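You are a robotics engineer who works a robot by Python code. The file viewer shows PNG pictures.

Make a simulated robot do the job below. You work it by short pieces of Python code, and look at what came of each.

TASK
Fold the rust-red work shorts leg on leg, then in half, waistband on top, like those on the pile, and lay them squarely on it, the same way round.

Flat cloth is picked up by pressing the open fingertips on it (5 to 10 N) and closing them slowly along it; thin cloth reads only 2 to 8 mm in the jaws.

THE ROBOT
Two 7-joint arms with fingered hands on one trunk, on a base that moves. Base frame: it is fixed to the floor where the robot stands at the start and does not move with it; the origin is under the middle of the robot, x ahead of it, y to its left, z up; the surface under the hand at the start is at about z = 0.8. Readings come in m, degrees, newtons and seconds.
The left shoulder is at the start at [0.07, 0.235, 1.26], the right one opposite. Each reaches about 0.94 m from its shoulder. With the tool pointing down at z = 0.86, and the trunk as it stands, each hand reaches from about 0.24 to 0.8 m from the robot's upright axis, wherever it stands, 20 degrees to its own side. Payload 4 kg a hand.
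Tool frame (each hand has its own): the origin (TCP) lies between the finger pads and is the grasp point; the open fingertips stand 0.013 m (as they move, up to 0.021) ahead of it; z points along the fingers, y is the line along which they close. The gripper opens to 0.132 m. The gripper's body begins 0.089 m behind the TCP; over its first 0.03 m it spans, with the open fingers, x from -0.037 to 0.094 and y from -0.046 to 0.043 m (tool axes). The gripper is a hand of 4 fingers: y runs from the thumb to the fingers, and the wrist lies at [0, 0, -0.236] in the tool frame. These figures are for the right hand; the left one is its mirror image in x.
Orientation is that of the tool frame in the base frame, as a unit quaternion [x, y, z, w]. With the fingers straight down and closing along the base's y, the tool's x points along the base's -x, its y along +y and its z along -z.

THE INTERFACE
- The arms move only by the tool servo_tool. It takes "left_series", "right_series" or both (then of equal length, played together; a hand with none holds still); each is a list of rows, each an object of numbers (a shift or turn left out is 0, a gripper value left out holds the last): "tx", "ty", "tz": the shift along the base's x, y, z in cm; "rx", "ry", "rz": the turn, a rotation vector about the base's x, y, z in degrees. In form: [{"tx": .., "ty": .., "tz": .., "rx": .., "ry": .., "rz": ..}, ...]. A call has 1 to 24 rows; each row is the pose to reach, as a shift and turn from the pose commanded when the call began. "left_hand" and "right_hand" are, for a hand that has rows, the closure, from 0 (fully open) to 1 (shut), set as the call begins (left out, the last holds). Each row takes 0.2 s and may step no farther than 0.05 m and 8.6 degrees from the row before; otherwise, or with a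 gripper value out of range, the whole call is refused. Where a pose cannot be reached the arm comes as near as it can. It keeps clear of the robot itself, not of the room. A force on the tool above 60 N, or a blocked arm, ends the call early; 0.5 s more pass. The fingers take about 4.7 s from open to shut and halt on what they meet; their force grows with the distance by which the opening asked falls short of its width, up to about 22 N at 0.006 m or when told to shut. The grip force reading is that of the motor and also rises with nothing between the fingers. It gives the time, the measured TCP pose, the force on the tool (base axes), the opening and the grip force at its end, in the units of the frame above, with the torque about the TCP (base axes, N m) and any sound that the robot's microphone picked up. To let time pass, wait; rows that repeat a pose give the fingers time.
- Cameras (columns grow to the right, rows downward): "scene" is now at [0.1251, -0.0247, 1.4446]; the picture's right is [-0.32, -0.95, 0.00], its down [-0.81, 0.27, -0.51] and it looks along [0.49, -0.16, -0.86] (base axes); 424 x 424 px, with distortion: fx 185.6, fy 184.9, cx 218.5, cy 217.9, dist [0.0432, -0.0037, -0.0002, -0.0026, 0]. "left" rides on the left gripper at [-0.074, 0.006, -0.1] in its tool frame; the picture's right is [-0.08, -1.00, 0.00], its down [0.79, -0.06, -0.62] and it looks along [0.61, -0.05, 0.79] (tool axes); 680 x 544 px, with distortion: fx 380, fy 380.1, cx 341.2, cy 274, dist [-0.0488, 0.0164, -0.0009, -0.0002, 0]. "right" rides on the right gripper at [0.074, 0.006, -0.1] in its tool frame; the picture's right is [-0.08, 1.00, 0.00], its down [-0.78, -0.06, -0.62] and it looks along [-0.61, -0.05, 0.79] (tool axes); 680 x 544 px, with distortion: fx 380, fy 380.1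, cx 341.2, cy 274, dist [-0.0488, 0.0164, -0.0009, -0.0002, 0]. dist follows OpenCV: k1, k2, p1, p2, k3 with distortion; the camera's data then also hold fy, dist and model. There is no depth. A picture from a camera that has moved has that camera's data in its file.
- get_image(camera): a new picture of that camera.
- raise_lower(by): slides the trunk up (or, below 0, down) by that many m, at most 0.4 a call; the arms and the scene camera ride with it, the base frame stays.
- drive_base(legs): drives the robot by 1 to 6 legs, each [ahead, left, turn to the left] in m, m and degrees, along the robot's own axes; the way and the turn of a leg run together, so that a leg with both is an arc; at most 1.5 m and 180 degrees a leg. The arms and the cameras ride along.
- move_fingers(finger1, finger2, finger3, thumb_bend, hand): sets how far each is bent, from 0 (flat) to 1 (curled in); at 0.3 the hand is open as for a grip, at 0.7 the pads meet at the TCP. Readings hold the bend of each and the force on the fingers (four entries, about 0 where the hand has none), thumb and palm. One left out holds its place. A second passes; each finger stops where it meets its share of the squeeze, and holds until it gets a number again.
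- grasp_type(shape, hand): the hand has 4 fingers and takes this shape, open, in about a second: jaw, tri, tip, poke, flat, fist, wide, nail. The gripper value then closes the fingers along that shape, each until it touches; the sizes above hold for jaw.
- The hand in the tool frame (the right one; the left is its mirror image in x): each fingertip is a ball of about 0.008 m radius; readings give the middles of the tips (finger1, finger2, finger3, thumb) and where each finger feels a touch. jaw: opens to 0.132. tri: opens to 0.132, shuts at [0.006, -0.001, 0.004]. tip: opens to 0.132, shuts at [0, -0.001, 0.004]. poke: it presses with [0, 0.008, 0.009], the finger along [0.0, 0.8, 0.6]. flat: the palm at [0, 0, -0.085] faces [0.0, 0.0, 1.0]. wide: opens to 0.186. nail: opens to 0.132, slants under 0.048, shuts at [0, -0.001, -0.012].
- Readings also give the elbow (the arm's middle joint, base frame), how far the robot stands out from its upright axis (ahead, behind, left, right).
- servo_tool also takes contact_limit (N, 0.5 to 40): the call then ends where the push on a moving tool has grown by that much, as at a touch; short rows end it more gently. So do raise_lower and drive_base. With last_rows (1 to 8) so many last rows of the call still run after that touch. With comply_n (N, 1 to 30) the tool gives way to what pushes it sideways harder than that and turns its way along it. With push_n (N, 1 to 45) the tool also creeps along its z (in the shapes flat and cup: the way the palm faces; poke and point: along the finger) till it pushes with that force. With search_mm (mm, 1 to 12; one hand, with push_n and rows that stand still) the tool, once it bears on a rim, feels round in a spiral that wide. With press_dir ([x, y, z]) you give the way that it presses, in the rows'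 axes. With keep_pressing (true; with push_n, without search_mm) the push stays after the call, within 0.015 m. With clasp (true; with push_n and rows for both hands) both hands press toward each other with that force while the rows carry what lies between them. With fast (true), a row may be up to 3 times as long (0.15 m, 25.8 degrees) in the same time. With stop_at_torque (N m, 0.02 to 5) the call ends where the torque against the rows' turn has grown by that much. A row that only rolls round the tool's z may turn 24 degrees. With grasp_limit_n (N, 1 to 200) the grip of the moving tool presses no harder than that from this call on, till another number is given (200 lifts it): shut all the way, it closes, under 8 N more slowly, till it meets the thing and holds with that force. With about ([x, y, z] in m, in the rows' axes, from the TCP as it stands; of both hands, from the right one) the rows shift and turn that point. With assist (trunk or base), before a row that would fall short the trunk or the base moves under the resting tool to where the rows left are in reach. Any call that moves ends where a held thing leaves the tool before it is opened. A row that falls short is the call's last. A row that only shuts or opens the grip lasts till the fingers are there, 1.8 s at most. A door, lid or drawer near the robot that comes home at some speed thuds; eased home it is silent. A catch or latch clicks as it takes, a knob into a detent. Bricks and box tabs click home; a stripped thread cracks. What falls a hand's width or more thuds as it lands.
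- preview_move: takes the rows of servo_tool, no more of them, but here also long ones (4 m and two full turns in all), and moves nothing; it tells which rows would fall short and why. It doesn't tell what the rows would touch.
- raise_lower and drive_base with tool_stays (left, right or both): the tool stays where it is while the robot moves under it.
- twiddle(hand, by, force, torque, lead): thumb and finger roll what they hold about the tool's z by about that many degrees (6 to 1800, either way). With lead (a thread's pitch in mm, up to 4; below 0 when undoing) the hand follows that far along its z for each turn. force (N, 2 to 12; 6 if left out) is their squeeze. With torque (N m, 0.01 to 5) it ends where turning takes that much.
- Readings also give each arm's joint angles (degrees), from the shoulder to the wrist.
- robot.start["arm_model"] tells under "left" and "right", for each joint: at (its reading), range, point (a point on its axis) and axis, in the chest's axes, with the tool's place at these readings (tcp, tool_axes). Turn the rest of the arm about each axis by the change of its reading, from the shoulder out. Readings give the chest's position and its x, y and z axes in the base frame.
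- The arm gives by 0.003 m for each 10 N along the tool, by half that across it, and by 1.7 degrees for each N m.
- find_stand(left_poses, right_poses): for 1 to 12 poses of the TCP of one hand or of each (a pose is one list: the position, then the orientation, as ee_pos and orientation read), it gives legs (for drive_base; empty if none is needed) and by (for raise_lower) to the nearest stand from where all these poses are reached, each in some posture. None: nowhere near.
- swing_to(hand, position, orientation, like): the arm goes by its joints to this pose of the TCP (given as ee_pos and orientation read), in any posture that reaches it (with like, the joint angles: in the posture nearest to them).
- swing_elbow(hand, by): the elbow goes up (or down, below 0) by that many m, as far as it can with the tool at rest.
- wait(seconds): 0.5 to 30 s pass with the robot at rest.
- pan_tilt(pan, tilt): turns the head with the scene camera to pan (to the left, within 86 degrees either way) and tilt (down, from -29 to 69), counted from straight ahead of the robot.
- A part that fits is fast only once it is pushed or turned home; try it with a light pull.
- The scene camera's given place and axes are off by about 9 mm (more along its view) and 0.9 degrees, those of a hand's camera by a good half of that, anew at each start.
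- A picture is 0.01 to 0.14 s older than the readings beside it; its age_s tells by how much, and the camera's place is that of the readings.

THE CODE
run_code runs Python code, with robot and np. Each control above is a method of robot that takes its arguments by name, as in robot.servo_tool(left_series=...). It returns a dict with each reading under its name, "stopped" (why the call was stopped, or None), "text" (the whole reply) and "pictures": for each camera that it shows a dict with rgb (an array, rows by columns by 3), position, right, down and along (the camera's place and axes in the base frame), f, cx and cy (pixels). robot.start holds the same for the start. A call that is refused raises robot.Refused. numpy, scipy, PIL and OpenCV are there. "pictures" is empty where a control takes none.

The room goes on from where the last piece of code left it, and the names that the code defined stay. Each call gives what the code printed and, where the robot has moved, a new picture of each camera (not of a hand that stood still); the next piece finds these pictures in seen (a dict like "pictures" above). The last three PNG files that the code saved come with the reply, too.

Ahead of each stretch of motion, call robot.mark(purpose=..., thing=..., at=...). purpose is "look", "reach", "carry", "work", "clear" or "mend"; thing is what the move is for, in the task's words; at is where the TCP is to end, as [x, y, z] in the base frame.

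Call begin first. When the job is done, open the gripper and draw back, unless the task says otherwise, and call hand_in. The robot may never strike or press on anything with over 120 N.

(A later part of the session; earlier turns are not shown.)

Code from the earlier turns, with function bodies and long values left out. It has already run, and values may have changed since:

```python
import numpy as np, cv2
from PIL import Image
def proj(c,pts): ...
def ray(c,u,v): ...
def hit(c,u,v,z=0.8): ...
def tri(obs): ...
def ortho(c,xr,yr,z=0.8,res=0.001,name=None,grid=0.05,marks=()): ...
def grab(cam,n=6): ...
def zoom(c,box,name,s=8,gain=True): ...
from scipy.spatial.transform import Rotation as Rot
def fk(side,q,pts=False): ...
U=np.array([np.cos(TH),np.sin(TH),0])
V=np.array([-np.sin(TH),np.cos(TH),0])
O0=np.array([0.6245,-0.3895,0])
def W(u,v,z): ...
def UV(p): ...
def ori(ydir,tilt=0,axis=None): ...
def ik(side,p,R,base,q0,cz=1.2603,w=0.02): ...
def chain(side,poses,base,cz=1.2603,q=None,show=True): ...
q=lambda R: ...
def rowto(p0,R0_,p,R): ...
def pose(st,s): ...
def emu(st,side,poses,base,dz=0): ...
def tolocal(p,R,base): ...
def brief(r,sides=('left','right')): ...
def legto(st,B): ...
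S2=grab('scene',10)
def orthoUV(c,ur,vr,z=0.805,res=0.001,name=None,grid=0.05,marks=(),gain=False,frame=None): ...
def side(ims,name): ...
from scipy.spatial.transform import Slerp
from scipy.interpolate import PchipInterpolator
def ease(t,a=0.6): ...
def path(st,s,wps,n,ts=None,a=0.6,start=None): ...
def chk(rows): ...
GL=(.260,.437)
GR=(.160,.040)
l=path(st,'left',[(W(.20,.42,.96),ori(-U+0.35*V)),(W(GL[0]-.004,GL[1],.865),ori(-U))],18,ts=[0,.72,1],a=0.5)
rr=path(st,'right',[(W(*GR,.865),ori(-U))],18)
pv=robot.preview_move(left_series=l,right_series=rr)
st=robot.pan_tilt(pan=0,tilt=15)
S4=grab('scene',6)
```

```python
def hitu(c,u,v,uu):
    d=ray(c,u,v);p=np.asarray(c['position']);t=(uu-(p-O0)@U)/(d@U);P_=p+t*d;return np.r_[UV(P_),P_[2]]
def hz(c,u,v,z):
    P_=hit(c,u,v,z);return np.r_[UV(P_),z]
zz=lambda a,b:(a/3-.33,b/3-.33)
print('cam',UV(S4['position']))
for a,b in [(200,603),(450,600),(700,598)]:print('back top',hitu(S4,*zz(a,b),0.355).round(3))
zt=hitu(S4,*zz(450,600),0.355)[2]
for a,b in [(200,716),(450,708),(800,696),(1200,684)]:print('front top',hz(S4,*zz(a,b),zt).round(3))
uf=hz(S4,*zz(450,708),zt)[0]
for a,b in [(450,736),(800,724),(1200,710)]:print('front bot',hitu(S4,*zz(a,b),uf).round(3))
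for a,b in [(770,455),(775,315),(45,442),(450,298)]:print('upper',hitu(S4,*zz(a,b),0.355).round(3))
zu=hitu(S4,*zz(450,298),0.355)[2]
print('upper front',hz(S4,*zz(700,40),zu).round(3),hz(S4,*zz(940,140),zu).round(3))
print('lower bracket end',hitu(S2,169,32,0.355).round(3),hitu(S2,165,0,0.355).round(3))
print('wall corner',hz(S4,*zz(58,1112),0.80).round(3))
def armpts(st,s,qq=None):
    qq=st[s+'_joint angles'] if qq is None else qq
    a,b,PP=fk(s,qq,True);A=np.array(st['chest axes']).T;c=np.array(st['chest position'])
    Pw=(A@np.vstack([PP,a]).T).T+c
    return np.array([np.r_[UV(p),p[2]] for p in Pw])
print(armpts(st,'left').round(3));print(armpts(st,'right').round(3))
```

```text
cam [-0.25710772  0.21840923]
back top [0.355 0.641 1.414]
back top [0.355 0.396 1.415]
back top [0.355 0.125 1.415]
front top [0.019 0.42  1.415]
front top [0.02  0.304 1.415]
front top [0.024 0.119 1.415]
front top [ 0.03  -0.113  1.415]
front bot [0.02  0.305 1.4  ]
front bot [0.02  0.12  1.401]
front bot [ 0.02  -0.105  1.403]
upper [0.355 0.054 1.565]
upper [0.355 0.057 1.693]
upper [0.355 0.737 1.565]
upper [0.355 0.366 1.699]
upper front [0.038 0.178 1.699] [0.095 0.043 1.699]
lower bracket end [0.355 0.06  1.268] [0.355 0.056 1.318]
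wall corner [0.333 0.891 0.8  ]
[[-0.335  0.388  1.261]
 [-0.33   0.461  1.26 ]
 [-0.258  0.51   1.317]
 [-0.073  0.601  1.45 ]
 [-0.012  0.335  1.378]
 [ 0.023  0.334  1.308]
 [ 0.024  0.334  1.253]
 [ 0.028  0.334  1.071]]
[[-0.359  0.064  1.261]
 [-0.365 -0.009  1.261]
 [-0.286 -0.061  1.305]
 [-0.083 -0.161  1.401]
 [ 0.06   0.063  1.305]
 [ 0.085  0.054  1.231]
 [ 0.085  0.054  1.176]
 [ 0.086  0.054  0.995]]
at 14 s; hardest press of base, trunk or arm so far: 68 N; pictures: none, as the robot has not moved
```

```python
R3=grab('right',3)
p,Rm=pose(st,'right')
def toolpt(c,u,v,x):
    d=Rm.T@ray(c,u,v);o=Rm.T@(np.asarray(c['position'])-p);return (o+d*(x-o[0])/d[0]).round(4)
print('thumb knuckle',toolpt(R3,57,387,.011),toolpt(R3,2,410,.011),'dip',toolpt(R3,171,285,.009),'finger',toolpt(R3,679,253,.034),toolpt(R3,560,177,.032))
def shelf_clear(Pw):
    # Pw: arm points in u,v,z ; capsule radii
    best=9
    for i,j,r0,r1 in [(2,3,.06,.06),(3,4,.06,.047),(4,5,.047,.047),(5,7,.047,.045)]:
        for t in np.linspace(0,1,12):
            P_=Pw[i]*(1-t)+Pw[j]*t;r=r0*(1-t)+r1*t
            du=max(0.018-P_[0],0);dz=max(1.39-P_[2],P_[2]-1.42,0)
            best=min(best,np.hypot(du,dz)-r)
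    return best
def simrows(st,s,rows,base=None,cz=None,q0=None,start=None,every=2,show=True):
    if base is None:
        c=st['chest position'];ax=st['chest axes'][0];base=(c[0]-0.006,c[1],np.degrees(np.arctan2(ax[1],ax[0])))
    cz=st['chest position'][2] if cz is None else cz
    qq=np.array(st[s+'_joint angles']) if q0 is None else q0
    p0,R0_=pose(st,s) if start is None else start
    for k,r in enumerate(rows):
        if k%every and k!=len(rows)-1:continue
        pp=p0+np.array([r['tx'],r['ty'],r['tz']])/100;RR_=Rot.from_rotvec(np.radians([r['rx'],r['ry'],r['rz']])).as_matrix()@R0_
        qq,e,ea,PP=ik(s,pp,RR_,base,qq,cz)
        Pw=np.array([np.r_[UV(x),x[2]] for x in np.vstack([PP,pp])])
        if show:print(s,k,Pw[7].round(3),qq.round(0),'e %.3f'%e,'elb',Pw[3].round(2),'w5',Pw[4].round(2),'clear %.3f'%shelf_clear(Pw))
    return qq
print(shelf_clear(armpts(st,'left')),shelf_clear(armpts(st,'right')))
l=path(st,'left',[(W(.025,.36,.98),ori(-0.75*U+0.66*V)),(W(.13,.41,.905),ori(-U+0.25*V)),(W(GL[0]-.006,GL[1],.86),ori(-U))],16,ts=[0,.33,.66,1],a=0.5)
rr=path(st,'right',[(W(.10,.048,.92),ori(-U)),(W(*GR,.86),ori(-U))],16)
print(chk(l),chk(rr))
simrows(st,'left',l);simrows(st,'right',rr,every=4)
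print(robot.preview_move(left_series=l,right_series=rr)['text'])
```

```text
thumb knuckle [ 0.011  -0.0605 -0.0529] [ 0.011  -0.0695 -0.0582] dip [ 0.009  -0.0484 -0.0173] finger [ 0.034   0.0603 -0.0489] [ 0.032   0.0567 -0.0131]
-0.014098401180794938 -0.005431376225803114
(np.float64(4.06), np.float64(7.88)) (np.float64(1.24), np.float64(0.05))
left 0 [0.03  0.336 1.059] [ 131.   31. -119.  123.  -66.   25.  -71.] e 0.000 elb [-0.07  0.6   1.46] w5 [-0.01  0.34  1.37] clear -0.012
left 2 [0.028 0.343 1.031] [ 127.   32. -120.  124.  -66.   21.  -60.] e 0.000 elb [-0.06  0.6   1.44] w5 [-0.    0.34  1.34] clear -0.006
left 4 [0.026 0.354 0.996] [ 122.   34. -121.  124.  -66.   16.  -47.] e 0.000 elb [-0.05  0.61  1.41] w5 [0.   0.35 1.31] clear -0.002
left 6 [0.037 0.372 0.958] [ 116.   36. -122.  122.  -66.   10.  -38.] e 0.000 elb [-0.04  0.62  1.38] w5 [0.02 0.37 1.27] clear 0.001
left 8 [0.099 0.4   0.92 ] [ 109.   37. -122.  108.  -66.    8.  -38.] e 0.000 elb [-0.03  0.63  1.34] w5 [0.09 0.4  1.23] clear 0.011
left 10 [0.155 0.417 0.893] [ 103.   34. -121.   93.  -66.   10.  -39.] e 0.000 elb [-0.02  0.61  1.31] w5 [0.14 0.41 1.21] clear 0.025
left 12 [0.203 0.428 0.874] [  99.   31. -120.   79.  -66.   12.  -42.] e 0.000 elb [-0.01  0.59  1.29] w5 [0.19 0.42 1.19] clear 0.041
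left 14 [0.24  0.435 0.863] [  95.   26. -120.   65.  -66.   16.  -46.] e 0.000 elb [0.   0.56 1.27] w5 [0.23 0.42 1.18] clear 0.056
left 15 [0.254 0.437 0.86 ] [  94.   23. -120.   60.  -67.   17.  -47.] e 0.000 elb [0.01 0.55 1.27] w5 [0.24 0.42 1.17] clear 0.063
right 0 [0.089 0.053 0.987] [ 118.   26. -123.  105.  -65.   20.  -18.] e 0.000 elb [-0.08 -0.16  1.4 ] w5 [0.06 0.06 1.3 ] clear -0.005
right 4 [0.093 0.051 0.95 ] [ 112.   26. -122.  103.  -64.   15.  -20.] e 0.000 elb [-0.07 -0.16  1.37] w5 [0.07 0.06 1.26] clear 0.013
right 8 [0.107 0.046 0.905] [ 105.   25. -121.   97.  -64.   11.  -24.] e 0.000 elb [-0.06 -0.16  1.33] w5 [0.09 0.05 1.22] clear 0.033
right 12 [0.141 0.042 0.872] [  99.   23. -120.   86.  -64.   10.  -30.] e 0.000 elb [-0.04 -0.14  1.3 ] w5 [0.13 0.05 1.19] clear 0.050
right 15 [0.16 0.04 0.86] [  97.   21. -119.   80.  -65.   11.  -34.] e 0.000 elb [-0.04 -0.13  1.29] w5 [0.15 0.05 1.17] clear 0.059
every row is in reach
left fingertips at the last pose, as now bent (base frame): [[0.899, 0.038, 0.855], [0.896, 0.015, 0.855], [0.893, -0.007, 0.855], [0.972, 0.005, 0.857]]
right fingertips at the last pose, as now bent (base frame): [[0.749, -0.389, 0.855], [0.752, -0.366, 0.855], [0.755, -0.344, 0.855], [0.828, -0.376, 0.856]]
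at 14 s; hardest press of base, trunk or arm so far: 68 N; pictures: scene
```

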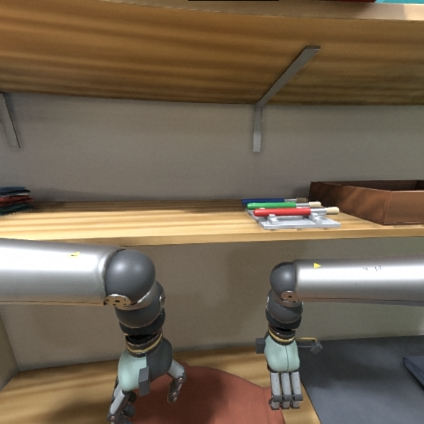

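```python
robot.mark(purpose='mend',thing='forearms down and away from the shelf, toward the far leg of the shorts',at=[0.699,-0.063,0.98])
st=robot.raise_lower(by=-0.09);brief(st)
st=robot.pan_tilt(pan=-3,tilt=52)
GL=(.2575,.437);GR=(.1555,.040)
l=path(st,'left',[(W(.13,.39,.90),ori(-U+0.55*V)),(W(GL[0]-.003,GL[1],.85),ori(-U))],14,ts=[0,.5,1],a=0.5)
rr=path(st,'right',[(W(*GR,.85),ori(-U))],14)
print(chk(l),chk(rr))
simrows(st,'left',l);simrows(st,'right',rr,every=4)
print(robot.preview_move(left_series=l,right_series=rr)['text'])
print(armpts(st,'left').round(3))
```

```text
t 15.6 stopped None base [0.2428, -0.1035, -11.6] chest [0.2439, -0.1073, 1.1703]
left [ 0.6983 -0.0624  0.9812] uv [0.03  0.334] F [0.1, 0.2, -0.7] w 0.0589 gf 0.1 ff [0.0, 0.0, 0.0, 0.0, 0.0, 0.0] q [130.2, 31.8, -115.0, 122.6, -70.1, 25.9, -75.4]
right [ 0.719  -0.3479  0.9039] uv [0.088 0.054] F [-0.5, 0.0, -0.2] w 0.0594 gf 0.0 ff [0.1, 0.0, 0.0, 0.1, 0.1, 0.0] q [118.6, 26.3, -121.2, 105.5, -66.3, 19.6, -18.0]
(np.float64(2.52), np.float64(8.93)) (np.float64(0.82), np.float64(0.02))
left 0 [0.038 0.339 0.972] [ 132.   30. -120.  121.  -66.   26.  -73.] e 0.000 elb [-0.08  0.59  1.37] w5 [-0.    0.34  1.28] clear 0.030
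left 2 [0.06  0.353 0.951] [ 128.   31. -122.  117.  -66.   23.  -66.] e 0.000 elb [-0.07  0.6   1.35] w5 [0.03 0.35 1.26] clear 0.030
left 4 [0.092 0.371 0.925] [ 124.   32. -124.  111.  -67.   21.  -57.] e 0.000 elb [-0.05  0.6   1.33] w5 [0.06 0.36 1.23] clear 0.035
left 6 [0.13 0.39 0.9 ] [ 119.   32. -125.  103.  -67.   20.  -48.] e 0.000 elb [-0.04  0.6   1.3 ] w5 [0.11 0.38 1.21] clear 0.045
left 8 [0.172 0.408 0.879] [ 114.   31. -125.   92.  -67.   20.  -46.] e 0.000 elb [-0.03  0.6   1.28] w5 [0.15 0.4  1.19] clear 0.058
left 10 [0.211 0.423 0.863] [ 110.   28. -125.   81.  -67.   21.  -44.] e 0.000 elb [-0.02  0.58  1.26] w5 [0.19 0.41 1.17] clear 0.073
left 12 [0.243 0.433 0.853] [ 106.   25. -126.   70.  -68.   24.  -44.] e 0.000 elb [-0.01  0.56  1.25] w5 [0.22 0.41 1.16] clear 0.086
left 13 [0.254 0.437 0.85 ] [ 105.   24. -126.   65.  -68.   25.  -44.] e 0.000 elb [-0.    0.55  1.24] w5 [0.23 0.41 1.16] clear 0.092
right 0 [0.091 0.053 0.901] [ 119.   25. -123.  104.  -65.   20.  -19.] e 0.000 elb [-0.08 -0.16  1.31] w5 [0.07 0.06 1.21] clear 0.063
right 4 [0.11  0.049 0.886] [ 116.   24. -123.   99.  -65.   20.  -22.] e 0.000 elb [-0.07 -0.15  1.3 ] w5 [0.09 0.06 1.2 ] clear 0.068
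right 8 [0.135 0.044 0.867] [ 112.   23. -123.   93.  -65.   19.  -26.] e 0.000 elb [-0.06 -0.14  1.28] w5 [0.11 0.06 1.18] clear 0.076
right 12 [0.153 0.04  0.852] [ 109.   21. -123.   87.  -65.   19.  -29.] e 0.000 elb [-0.05 -0.13  1.26] w5 [0.13 0.05 1.16] clear 0.085
right 13 [0.155 0.04  0.85 ] [ 109.   21. -123.   86.  -65.   19.  -30.] e 0.000 elb [-0.05 -0.13  1.26] w5 [0.13 0.05 1.16] clear 0.086
every row is in reach
left fingertips at the last pose, as now bent (base frame): [[0.899, 0.038, 0.844], [0.896, 0.015, 0.844], [0.893, -0.008, 0.844], [0.973, 0.005, 0.846]]
right fingertips at the last pose, as now bent (base frame): [[0.745, -0.389, 0.845], [0.748, -0.366, 0.845], [0.751, -0.343, 0.845], [0.824, -0.376, 0.846]]
[[-0.336  0.388  1.17 ]
 [-0.33   0.461  1.17 ]
 [-0.259  0.51   1.227]
 [-0.073  0.601  1.36 ]
 [-0.012  0.335  1.288]
 [ 0.023  0.334  1.218]
 [ 0.024  0.334  1.163]
 [ 0.028  0.334  0.982]]
at 17 s; hardest press of base, trunk or arm so far: 68 N; pictures: scene, right, left
```

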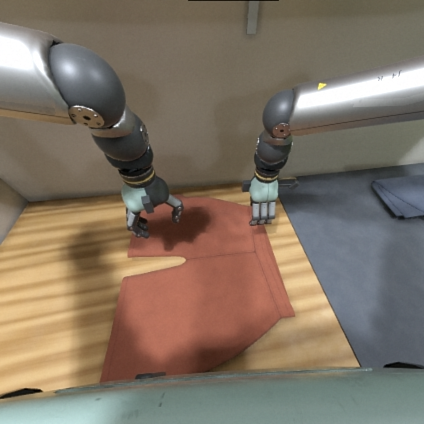

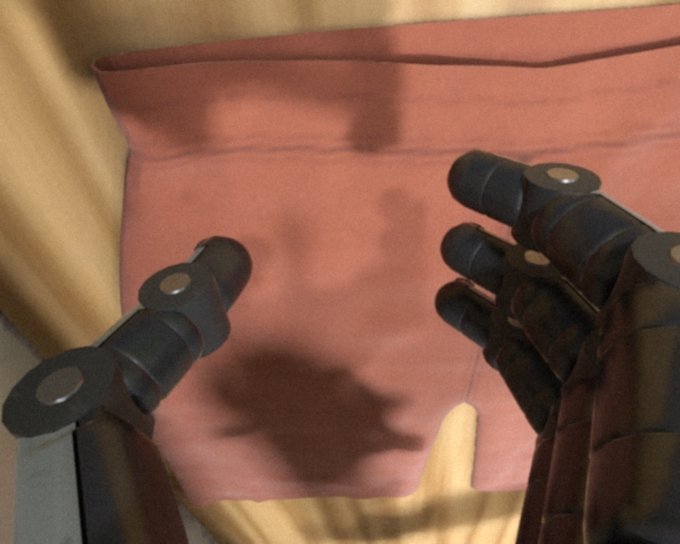

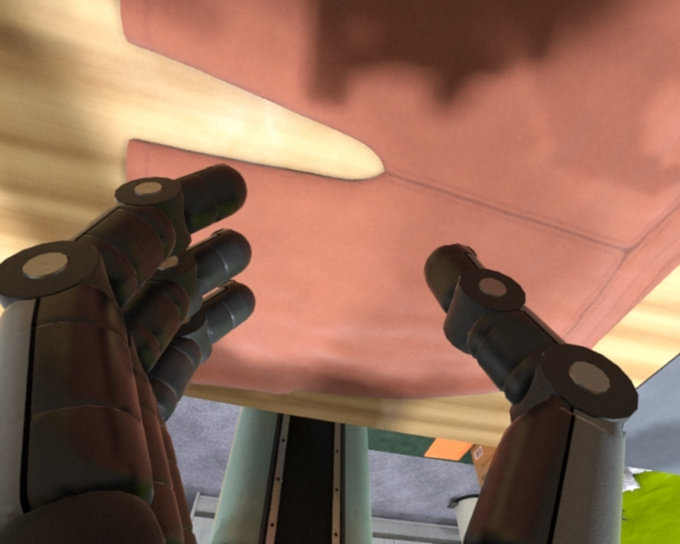

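```python
l=path(st,'left',[(W(.13,.39,.90),ori(-U+0.65*V)),(W(GL[0]-.003,GL[1],.848),ori(-U))],15,ts=[0,.5,1],a=0.5)
rr=path(st,'right',[(W(*GR,.848),ori(-U))],15)
print(chk(l),chk(rr))
robot.mark(purpose='reach',thing='far leg of the rust-red work shorts (hem and waistband corners)',at=[float(x) for x in W(*GL,.817)])
st=robot.servo_tool(left_series=l,right_series=rr);brief(st)
print(armpts(st,'left').round(3))
R4=grab('right',3);L4=grab('left',3)
def tips(st,s):
    p,Rm=pose(st,s);return [np.r_[UV(p+Rm@t),(p+Rm@t)[2]] for t in np.array(st[s+'_fingertips'])]
print(np.round(tips(st,'left'),3),np.round(tips(st,'right'),3))
side([orthoUV(L4,(.15,.37),(.3,.52),res=0.0004,grid=0.02,marks=tips(st,'left')),orthoUV(R4,(.05,.27),(-.05,.17),res=0.0004,grid=0.02,marks=tips(st,'right'))],'a.png')
```

```text
(np.float64(2.36), np.float64(7.55)) (np.float64(0.78), np.float64(0.02))
t 21.0 stopped None base [0.2428, -0.1035, -11.6] chest [0.2455, -0.1075, 1.1714]
left [0.9332 0.0096 0.8481] uv [0.254 0.436] F [0.0, 0.0, -0.3] w 0.0589 gf 0.2 ff [0.0, 0.0, 0.0, 0.0, 0.0, 0.0] q [105.3, 24.6, -125.0, 67.1, -68.6, 23.4, -43.0]
right [ 0.7847 -0.3711  0.8474] uv [0.156 0.039] F [-0.6, 0.2, 0.0] w 0.0594 gf 0.0 ff [0.0, 0.1, 0.0, 0.0, 0.0, 0.0] q [110.5, 20.7, -125.7, 87.9, -62.3, 19.9, -28.3]
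[[-3.350e-01  3.880e-01  1.171e+00]
 [-3.290e-01  4.610e-01  1.171e+00]
 [-2.350e-01  4.970e-01  1.196e+00]
 [-1.000e-03  5.580e-01  1.240e+00]
 [ 2.280e-01  4.150e-01  1.158e+00]
 [ 2.510e-01  4.370e-01  1.087e+00]
 [ 2.510e-01  4.370e-01  1.032e+00]
 [ 2.510e-01  4.370e-01  8.500e-01]]
[[0.217 0.46  0.842]
 [0.217 0.436 0.842]
 [0.217 0.414 0.843]
 [0.295 0.436 0.844]] [[0.119 0.016 0.843]
 [0.12  0.039 0.843]
 [0.119 0.062 0.843]
 [0.197 0.039 0.844]]
at 21 s; hardest press of base, trunk or arm so far: 68 N; pictures: scene, right, left, a.png
```

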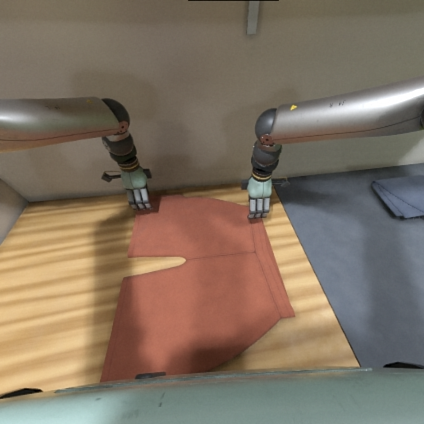

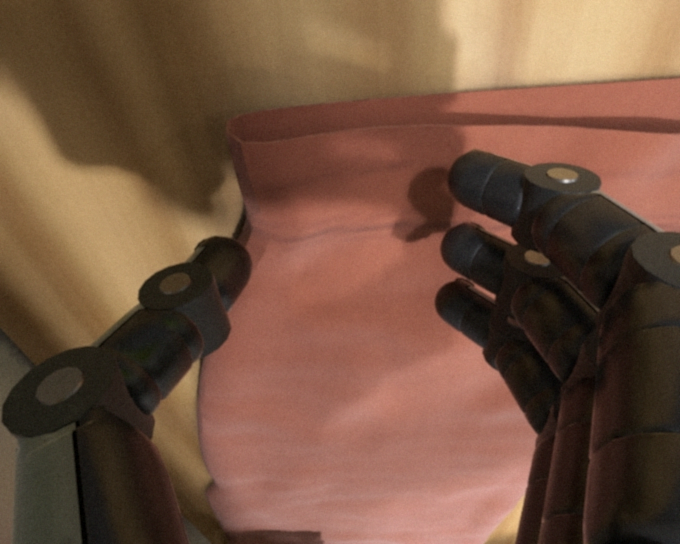

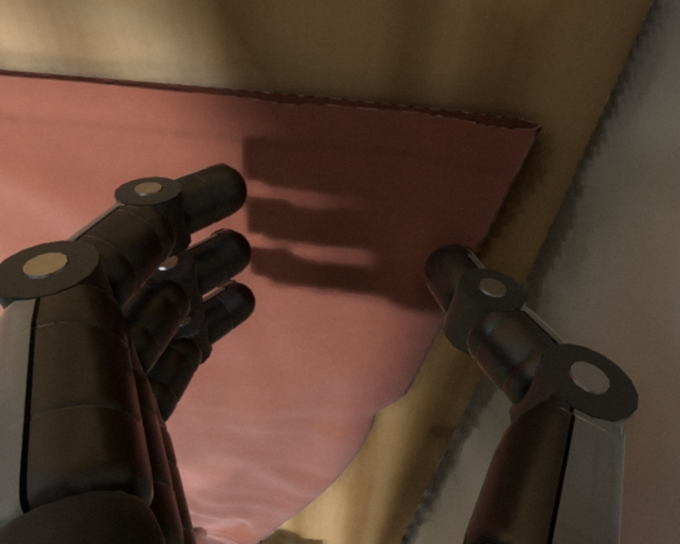

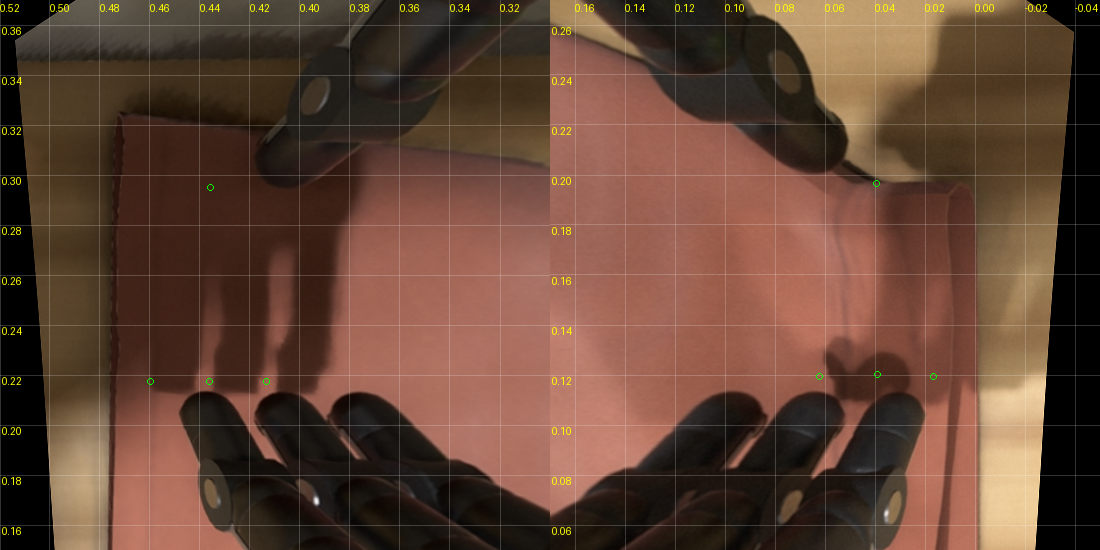

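```python
GL=(.267,.437);GR=(.149,.039)
l=path(st,'left',[(W(*GL,.828),ori(-U)),(W(*GL,.818),ori(-U))],6,ts=[0,.65,1],a=0.2)
rr=path(st,'right',[(W(*GR,.828),ori(-U)),(W(*GR,.818),ori(-U))],6,ts=[0,.65,1],a=0.2)
st=robot.servo_tool(left_series=l,right_series=rr,contact_limit=4);brief(st)
Z0=dict(tx=0,ty=0,tz=0)
st=robot.servo_tool(left_series=[Z0]*6,right_series=[Z0]*6,push_n=7);brief(st)
print(np.round(tips(st,'left'),4),np.round(tips(st,'right'),4))
print(st['text'])
```

```text
t 22.9 stopped None base [0.2428, -0.1035, -11.6] chest [0.2452, -0.1076, 1.1715]
left [0.9467 0.0096 0.8181] uv [0.267 0.438] F [-0.5, 0.2, 1.1] w 0.0592 gf 0.0 ff [0.0, 0.0, 0.0, 0.0, 0.0, 0.1] q [101.3, 21.9, -126.3, 60.6, -66.3, 24.3, -45.3]
right [ 0.7769 -0.37    0.8182] uv [0.149 0.039] F [0.2, -0.6, 1.0] w 0.0594 gf 0.2 ff [0.1, 0.0, 0.0, 0.0, 0.0, 0.1] q [107.5, 21.2, -126.1, 88.8, -60.6, 16.8, -27.6]
t 24.5 stopped None base [0.2428, -0.1035, -11.6] chest [0.244, -0.1072, 1.1716]
left [0.9466 0.0094 0.8175] uv [0.267 0.438] F [0.7, 1.4, 6.6] w 0.0594 gf 0.0 ff [0.0, 0.0, 0.0, 0.0, 0.0, 0.0] q [101.0, 21.9, -126.3, 60.2, -66.1, 24.6, -45.6]
right [ 0.7773 -0.3702  0.8172] uv [0.149 0.039] F [0.9, -1.9, 7.8] w 0.0592 gf 0.0 ff [0.0, 0.0, 0.1, 0.1, 0.0, 0.0] q [107.2, 20.7, -126.1, 88.1, -60.8, 16.9, -27.4]
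[[0.2294 0.4607 0.8127]
 [0.2286 0.4375 0.8124]
 [0.2293 0.4145 0.8128]
 [0.3068 0.4381 0.8149]] [[0.1117 0.0166 0.8131]
 [0.1117 0.0394 0.8131]
 [0.1111 0.0614 0.8117]
 [0.1871 0.0388 0.8129]]
clock: 24.5
left_ee_pos: [0.9466, 0.0094, 0.8175]
left_orientation: [-0.659, 0.752, 0.0, -0.002]
left_wrist_force: [0.7, 1.4, 6.6]
left_mean force: [0.21, 0.63, 5.53]
left_wrist_torque: [0.06, 0.14, -0.04]
left_grip_width: 0.0594
left_grasp_force: 0.0
left_shape: jaw
left_bend: [0.52, 0.52, 0.52, 0.52]
left_finger forces: [0.0, 0.0, 0.0, 0.0, 0.0, 0.0]
left_fingertips: [[-0.0232, 0.0379, 0.0048], [0.0, 0.0387, 0.0052], [0.023, 0.0379, 0.0049], [-0.0006, -0.0395, 0.0025]]
left_joint angles: [101.0, 21.9, -126.3, 60.2, -66.1, 24.6, -45.6]
left_elbow: [0.7001, 0.1459, 1.217]
right_ee_pos: [0.7773, -0.3702, 0.8172]
right_orientation: [-0.658, 0.753, 0.0, -0.003]
right_wrist_force: [0.9, -1.9, 7.8]
right_mean force: [0.54, -0.99, 6.17]
right_wrist_torque: [-0.01, 0.27, 0.06]
right_grip_width: 0.0592
right_grasp_force: 0.0
right_shape: jaw
right_bend: [0.52, 0.52, 0.52, 0.52]
right_finger forces: [0.0, 0.0, 0.1, 0.1, 0.0, 0.0]
right_fingertips: [[0.0226, 0.0372, 0.0043], [-0.0002, 0.0373, 0.0042], [-0.0222, 0.0379, 0.0055], [0.0001, -0.0381, 0.0042]]
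right_joint angles: [107.2, 20.7, -126.1, 88.1, -60.8, 16.9, -27.4]
right_elbow: [0.5582, -0.5152, 1.2529]
left joints allow a turn about the tool's z of: [140.0, -230.0]
right joints allow a turn about the tool's z of: [210.0, -150.0]
trunk travel left (down, up): [-0.65, 0.29]
robot x, y, heading: [0.2428, -0.1035, -11.6]
stands out: [0.74, 0.29, 0.43, 0.42]
chest position: [0.244, -0.1072, 1.1716]
chest axes: [[0.9791, -0.2034, -0.0032], [0.2034, 0.9791, -0.0002], [0.0032, -0.0005, 1.0]]
head pan, tilt: [-2.9, 52.0]
hardest press of base, trunk or arm so far: 68 N
stops so far: 1
at 25 s; hardest press of base, trunk or arm so far: 68 N; pictures: scene, right, left
```

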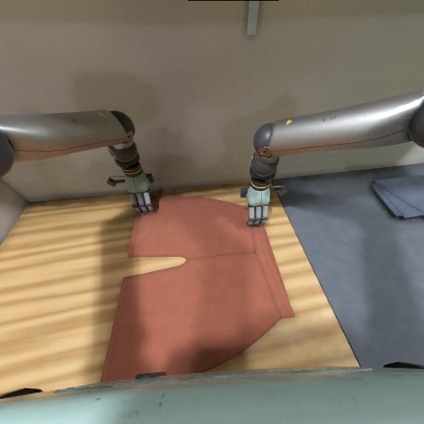

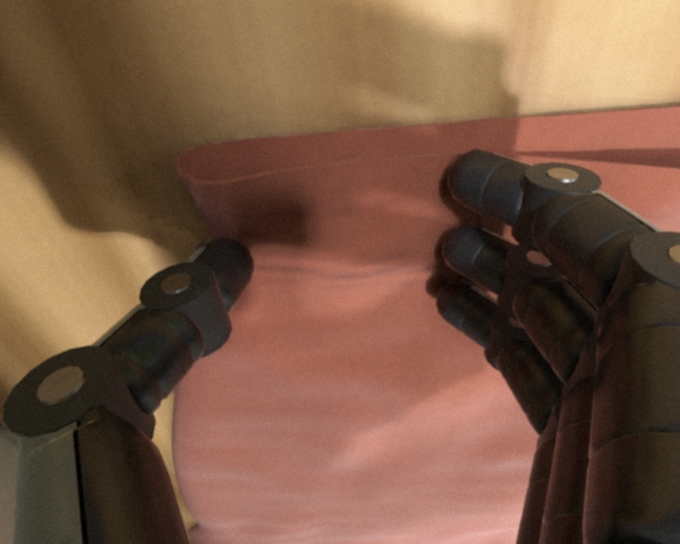

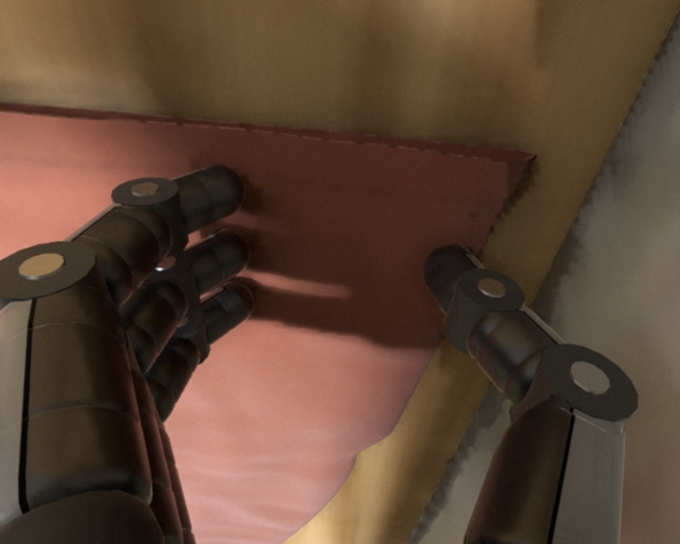

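```python
def sh(vec):return dict(tx=float(vec[0]*100),ty=float(vec[1]*100),tz=float(vec[2]*100))
rows=[sh(-U*0.024*min(1,(k+1)/10)) for k in range(13)]
robot.mark(purpose='reach',thing='pinch the far edge of the rust-red work shorts',at=[float(x) for x in W(GL[0]-.024,GL[1],.817)])
st=robot.servo_tool(left_series=rows,right_series=rows,left_hand=1,right_hand=1,push_n=7);brief(st)
print(np.round(tips(st,'left'),4),np.round(tips(st,'right'),4))
```

```text
t 27.6 stopped None base [0.2409, -0.1043, -11.8] chest [0.2425, -0.1073, 1.1714]
left [0.9206 0.0115 0.8186] uv [0.241 0.436] F [-2.6, -1.2, 7.9] w 0.0013 gf 14.5 ff [0.0, 0.0, 0.1, 0.0, 0.0, 0.0] q [102.4, 26.4, -124.1, 69.5, -66.3, 20.3, -41.7]
right [ 0.7519 -0.3665  0.8178] uv [0.123 0.039] F [-2.6, 1.8, 9.5] w 0.0 gf 4.1 ff [0.0, 0.1, 0.0, 0.0, 0.1, 0.0] q [108.0, 23.6, -125.2, 94.8, -60.9, 13.7, -24.3]
[[0.2363 0.4595 0.8119]
 [0.2323 0.4362 0.8122]
 [0.2381 0.4131 0.8128]
 [0.2581 0.4364 0.8155]] [[0.117  0.016  0.8126]
 [0.1144 0.0394 0.8127]
 [0.12   0.0624 0.8121]
 [0.1373 0.039  0.8138]]
at 28 s; hardest press of base, trunk or arm so far: 68 N; pictures: scene, right, left
```

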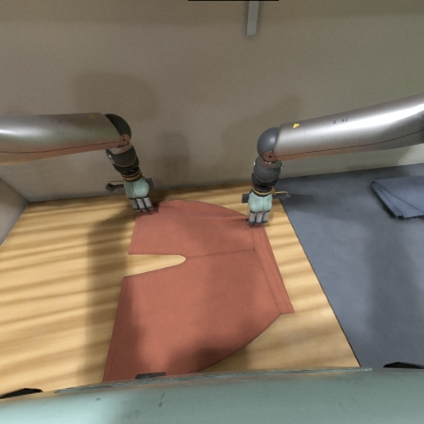

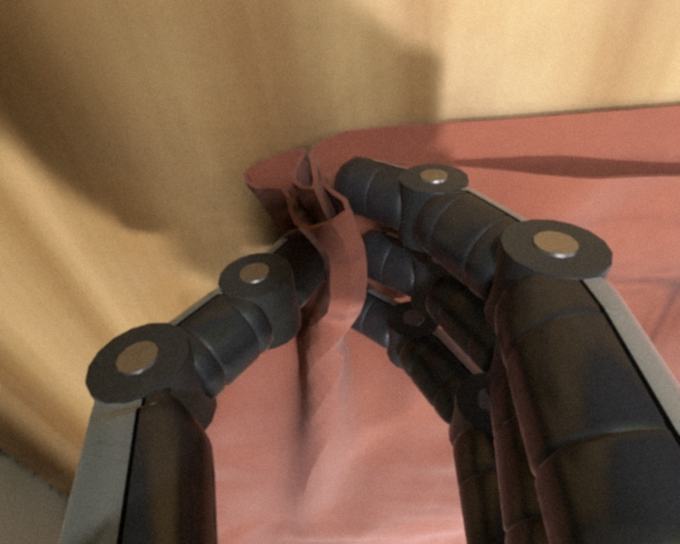

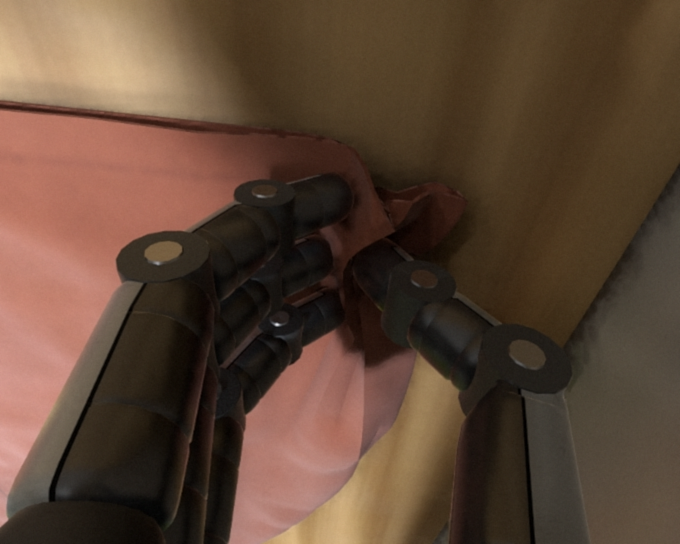

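```python
S5=grab('scene',6);R5=grab('right',3);L5=grab('left',3)
side([orthoUV(S5,(-.38,.4),(-.08,.55),marks=tips(st,'left')+tips(st,'right')),orthoUV(R5,(-.38,.4),(-.08,.55)),orthoUV(L5,(-.38,.4),(-.08,.55))],'a.png')
zoom(R5,(220,120,440,380),'b.png',4);zoom(L5,(290,120,510,380),'c.png',4)
```

```text
at 28 s; hardest press of base, trunk or arm so far: 68 N; pictures: a.png, b.png, c.png
```

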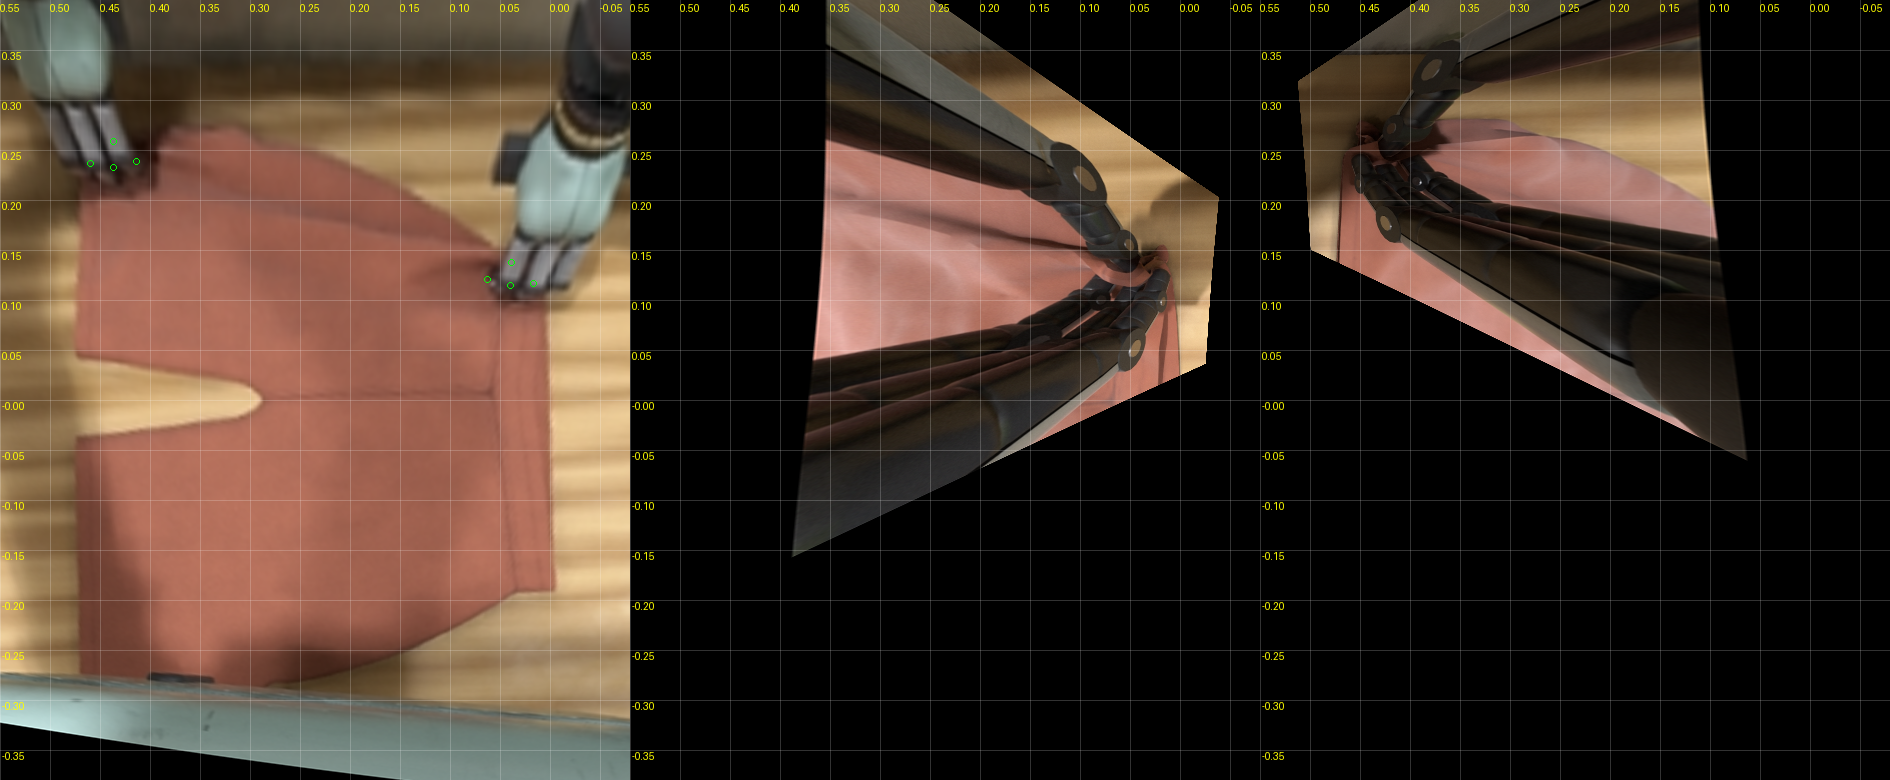

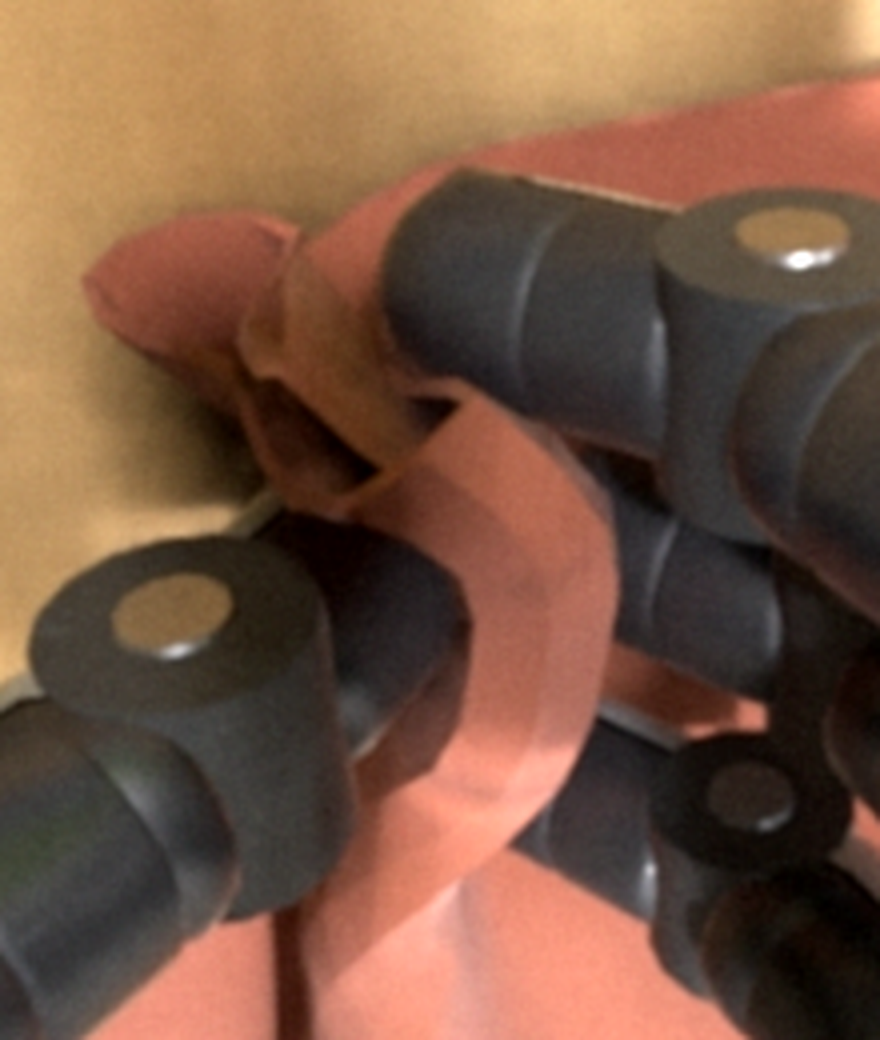

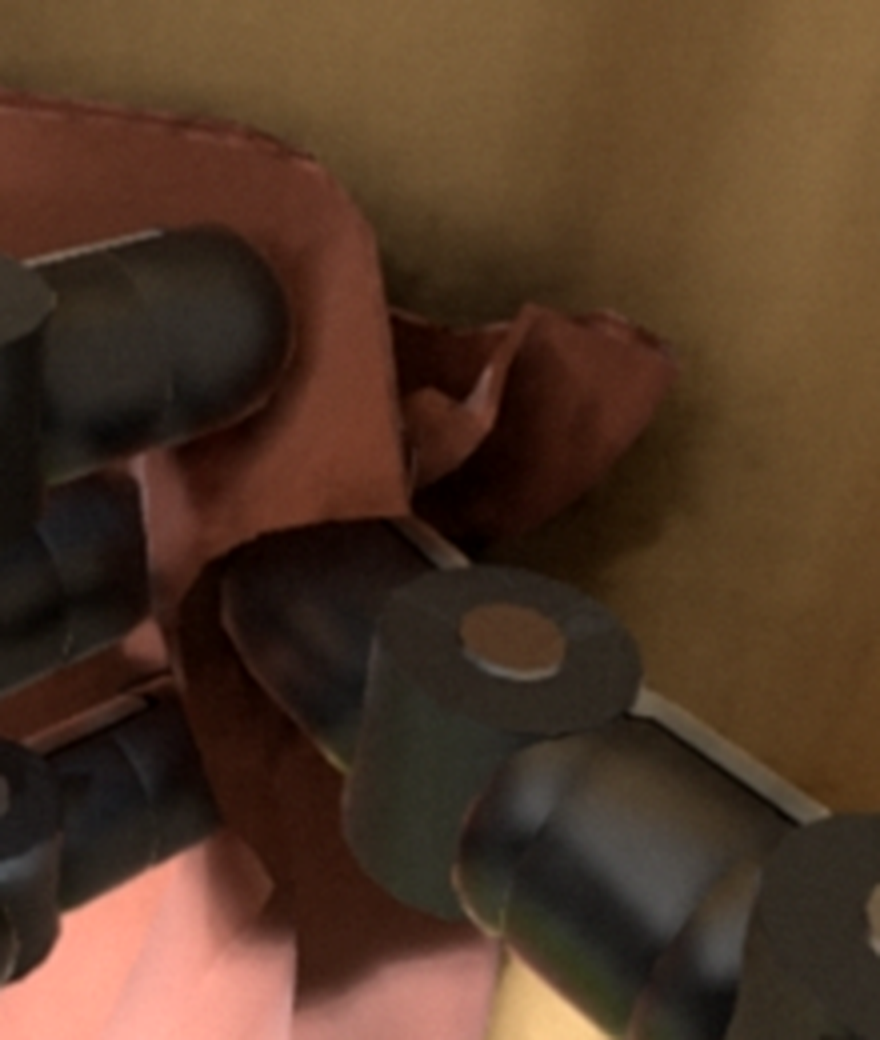

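```python
def arc(R_,angs,v,tilts,uc=0.003,z0=0.818):
    return [(W(uc+R_*np.cos(np.radians(a)),v,z0+R_*np.sin(np.radians(a))*0.93),ori(-U,t,-V)) for a,t in zip(angs,tilts)]
wl=arc(.232,[17,34,51,66],.434,[4,9,15,20]);wr=arc(.118,[12,24,35,45],.041,[2,4,7,10])
l=path(st,'left',wl,14,ts=[0,.25,.5,.75,1]);rr=path(st,'right',wr,14,ts=[0,.25,.5,.75,1])
print(chk(l),chk(rr),[np.linalg.norm(a[0]-b[0]).round(3) for a,b in zip(wl,wr)],np.linalg.norm(pose(st,'left')[0]-pose(st,'right')[0]))
simrows(st,'left',l);simrows(st,'right',rr,every=4)
print(robot.preview_move(left_series=l,right_series=rr)['text'])
```

```text
(np.float64(2.53), np.float64(2.29)) (np.float64(0.86), np.float64(1.14)) [np.float64(0.409), np.float64(0.409), np.float64(0.41), np.float64(0.411)] 0.41393759191453
left 0 [0.24  0.436 0.828] [ 103.   27. -123.   70.  -67.   20.  -42.] e 0.000 elb [-0.01  0.57  1.23] w5 [0.22 0.42 1.14] clear 0.105
left 2 [0.233 0.435 0.857] [ 107.   29. -124.   76.  -67.   19.  -38.] e 0.000 elb [-0.01  0.58  1.25] w5 [0.2  0.42 1.17] clear 0.084
left 4 [0.219 0.434 0.896] [ 113.   32. -124.   85.  -68.   17.  -34.] e 0.000 elb [-0.03  0.6   1.28] w5 [0.17 0.42 1.2 ] clear 0.062
left 6 [0.195 0.434 0.939] [ 121.   36. -124.   96.  -68.   15.  -28.] e 0.000 elb [-0.06  0.63  1.31] w5 [0.13 0.42 1.24] clear 0.045
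left 8 [0.161 0.434 0.976] [ 128.   41. -123.  109.  -70.   12.  -22.] e 0.000 elb [-0.09  0.65  1.33] w5 [0.07 0.43 1.28] clear 0.036
left 10 [0.129 0.434 0.999] [ 133.   45. -123.  118.  -71.   10.  -16.] e 0.000 elb [-0.11  0.67  1.34] w5 [0.03 0.43 1.3 ] clear 0.037
left 12 [0.105 0.434 1.012] [ 137.   47. -122.  125.  -72.    9.  -12.] e 0.000 elb [-0.13  0.68  1.35] w5 [-0.01  0.43  1.3 ] clear 0.042
left 13 [0.097 0.434 1.015] [ 138.   48. -121.  127.  -73.    8.  -11.] e 0.000 elb [-0.13  0.69  1.35] w5 [-0.02  0.43  1.31] clear 0.045
right 0 [0.123 0.04  0.821] [ 106.   25. -121.   94.  -64.   12.  -26.] e 0.000 elb [-0.06 -0.15  1.24] w5 [0.1  0.05 1.13] clear 0.104
right 4 [0.117 0.041 0.846] [ 109.   27. -121.   99.  -65.   12.  -24.] e 0.000 elb [-0.07 -0.16  1.26] w5 [0.09 0.05 1.16] clear 0.093
right 8 [0.103 0.041 0.877] [ 114.   30. -120.  107.  -65.    9.  -19.] e 0.000 elb [-0.08 -0.18  1.29] w5 [0.06 0.04 1.19] clear 0.085
right 12 [0.088 0.041 0.894] [ 117.   32. -120.  114.  -65.    6.  -15.] e 0.000 elb [-0.1  -0.19  1.3 ] w5 [0.03 0.04 1.2 ] clear 0.085
right 13 [0.086 0.041 0.896] [ 117.   32. -120.  114.  -65.    5.  -15.] e 0.000 elb [-0.1  -0.19  1.3 ] w5 [0.02 0.04 1.2 ] clear 0.086
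every row is in reach
left fingertips at the last pose, as now bent (base frame): [[0.783, 0.052, 1.008], [0.773, 0.03, 1.003], [0.778, 0.006, 1.008], [0.792, 0.027, 1.014]]
right fingertips at the last pose, as now bent (base frame): [[0.714, -0.383, 0.889], [0.709, -0.36, 0.886], [0.721, -0.338, 0.887], [0.728, -0.362, 0.891]]
at 28 s; hardest press of base, trunk or arm so far: 68 N; pictures: scene
```

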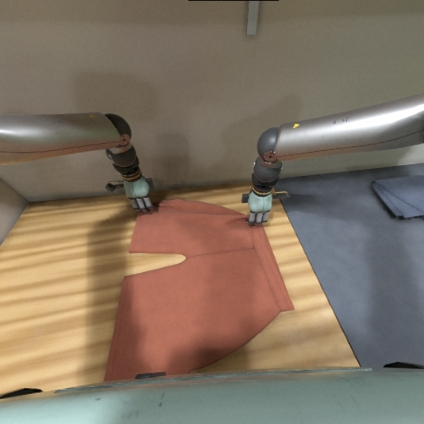

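```python
robot.mark(purpose='work',thing='fold the rust-red work shorts leg on leg',at=[float(x) for x in W(-.235,.436,.83)])
st=robot.servo_tool(left_series=l,right_series=rr);brief(st)
print(armpts(st,'left').round(3))
Image.fromarray(grab('scene',4)['rgb'][100:400,60:360]).resize((1200,1200),Image.LANCZOS).save('a.png')
```

```text
t 31.5 stopped None base [0.241, -0.1043, -11.8] chest [0.2437, -0.107, 1.1697]
left [0.7793 0.0288 1.0115] uv [0.099 0.435] F [-0.1, -1.8, -1.7] w 0.0014 gf 21.5 ff [0.1, 0.0, 0.0, 0.0, 0.0, 0.1] q [137.0, 48.9, -119.7, 127.8, -74.0, 8.0, -10.4]
right [ 0.7165 -0.3603  0.8925] uv [0.087 0.041] F [-0.2, 2.1, -0.3] w 0.0 gf 21.9 ff [0.0, 0.0, 0.1, 0.1, 0.0, 0.0] q [117.9, 32.3, -120.3, 115.1, -64.4, 5.4, -14.2]
[[-0.336  0.388  1.17 ]
 [-0.331  0.461  1.17 ]
 [-0.279  0.536  1.22 ]
 [-0.132  0.691  1.341]
 [-0.022  0.434  1.304]
 [ 0.014  0.436  1.235]
 [ 0.033  0.436  1.184]
 [ 0.096  0.436  1.013]]
at 32 s; hardest press of base, trunk or arm so far: 68 N; pictures: scene, right, left, a.png
```

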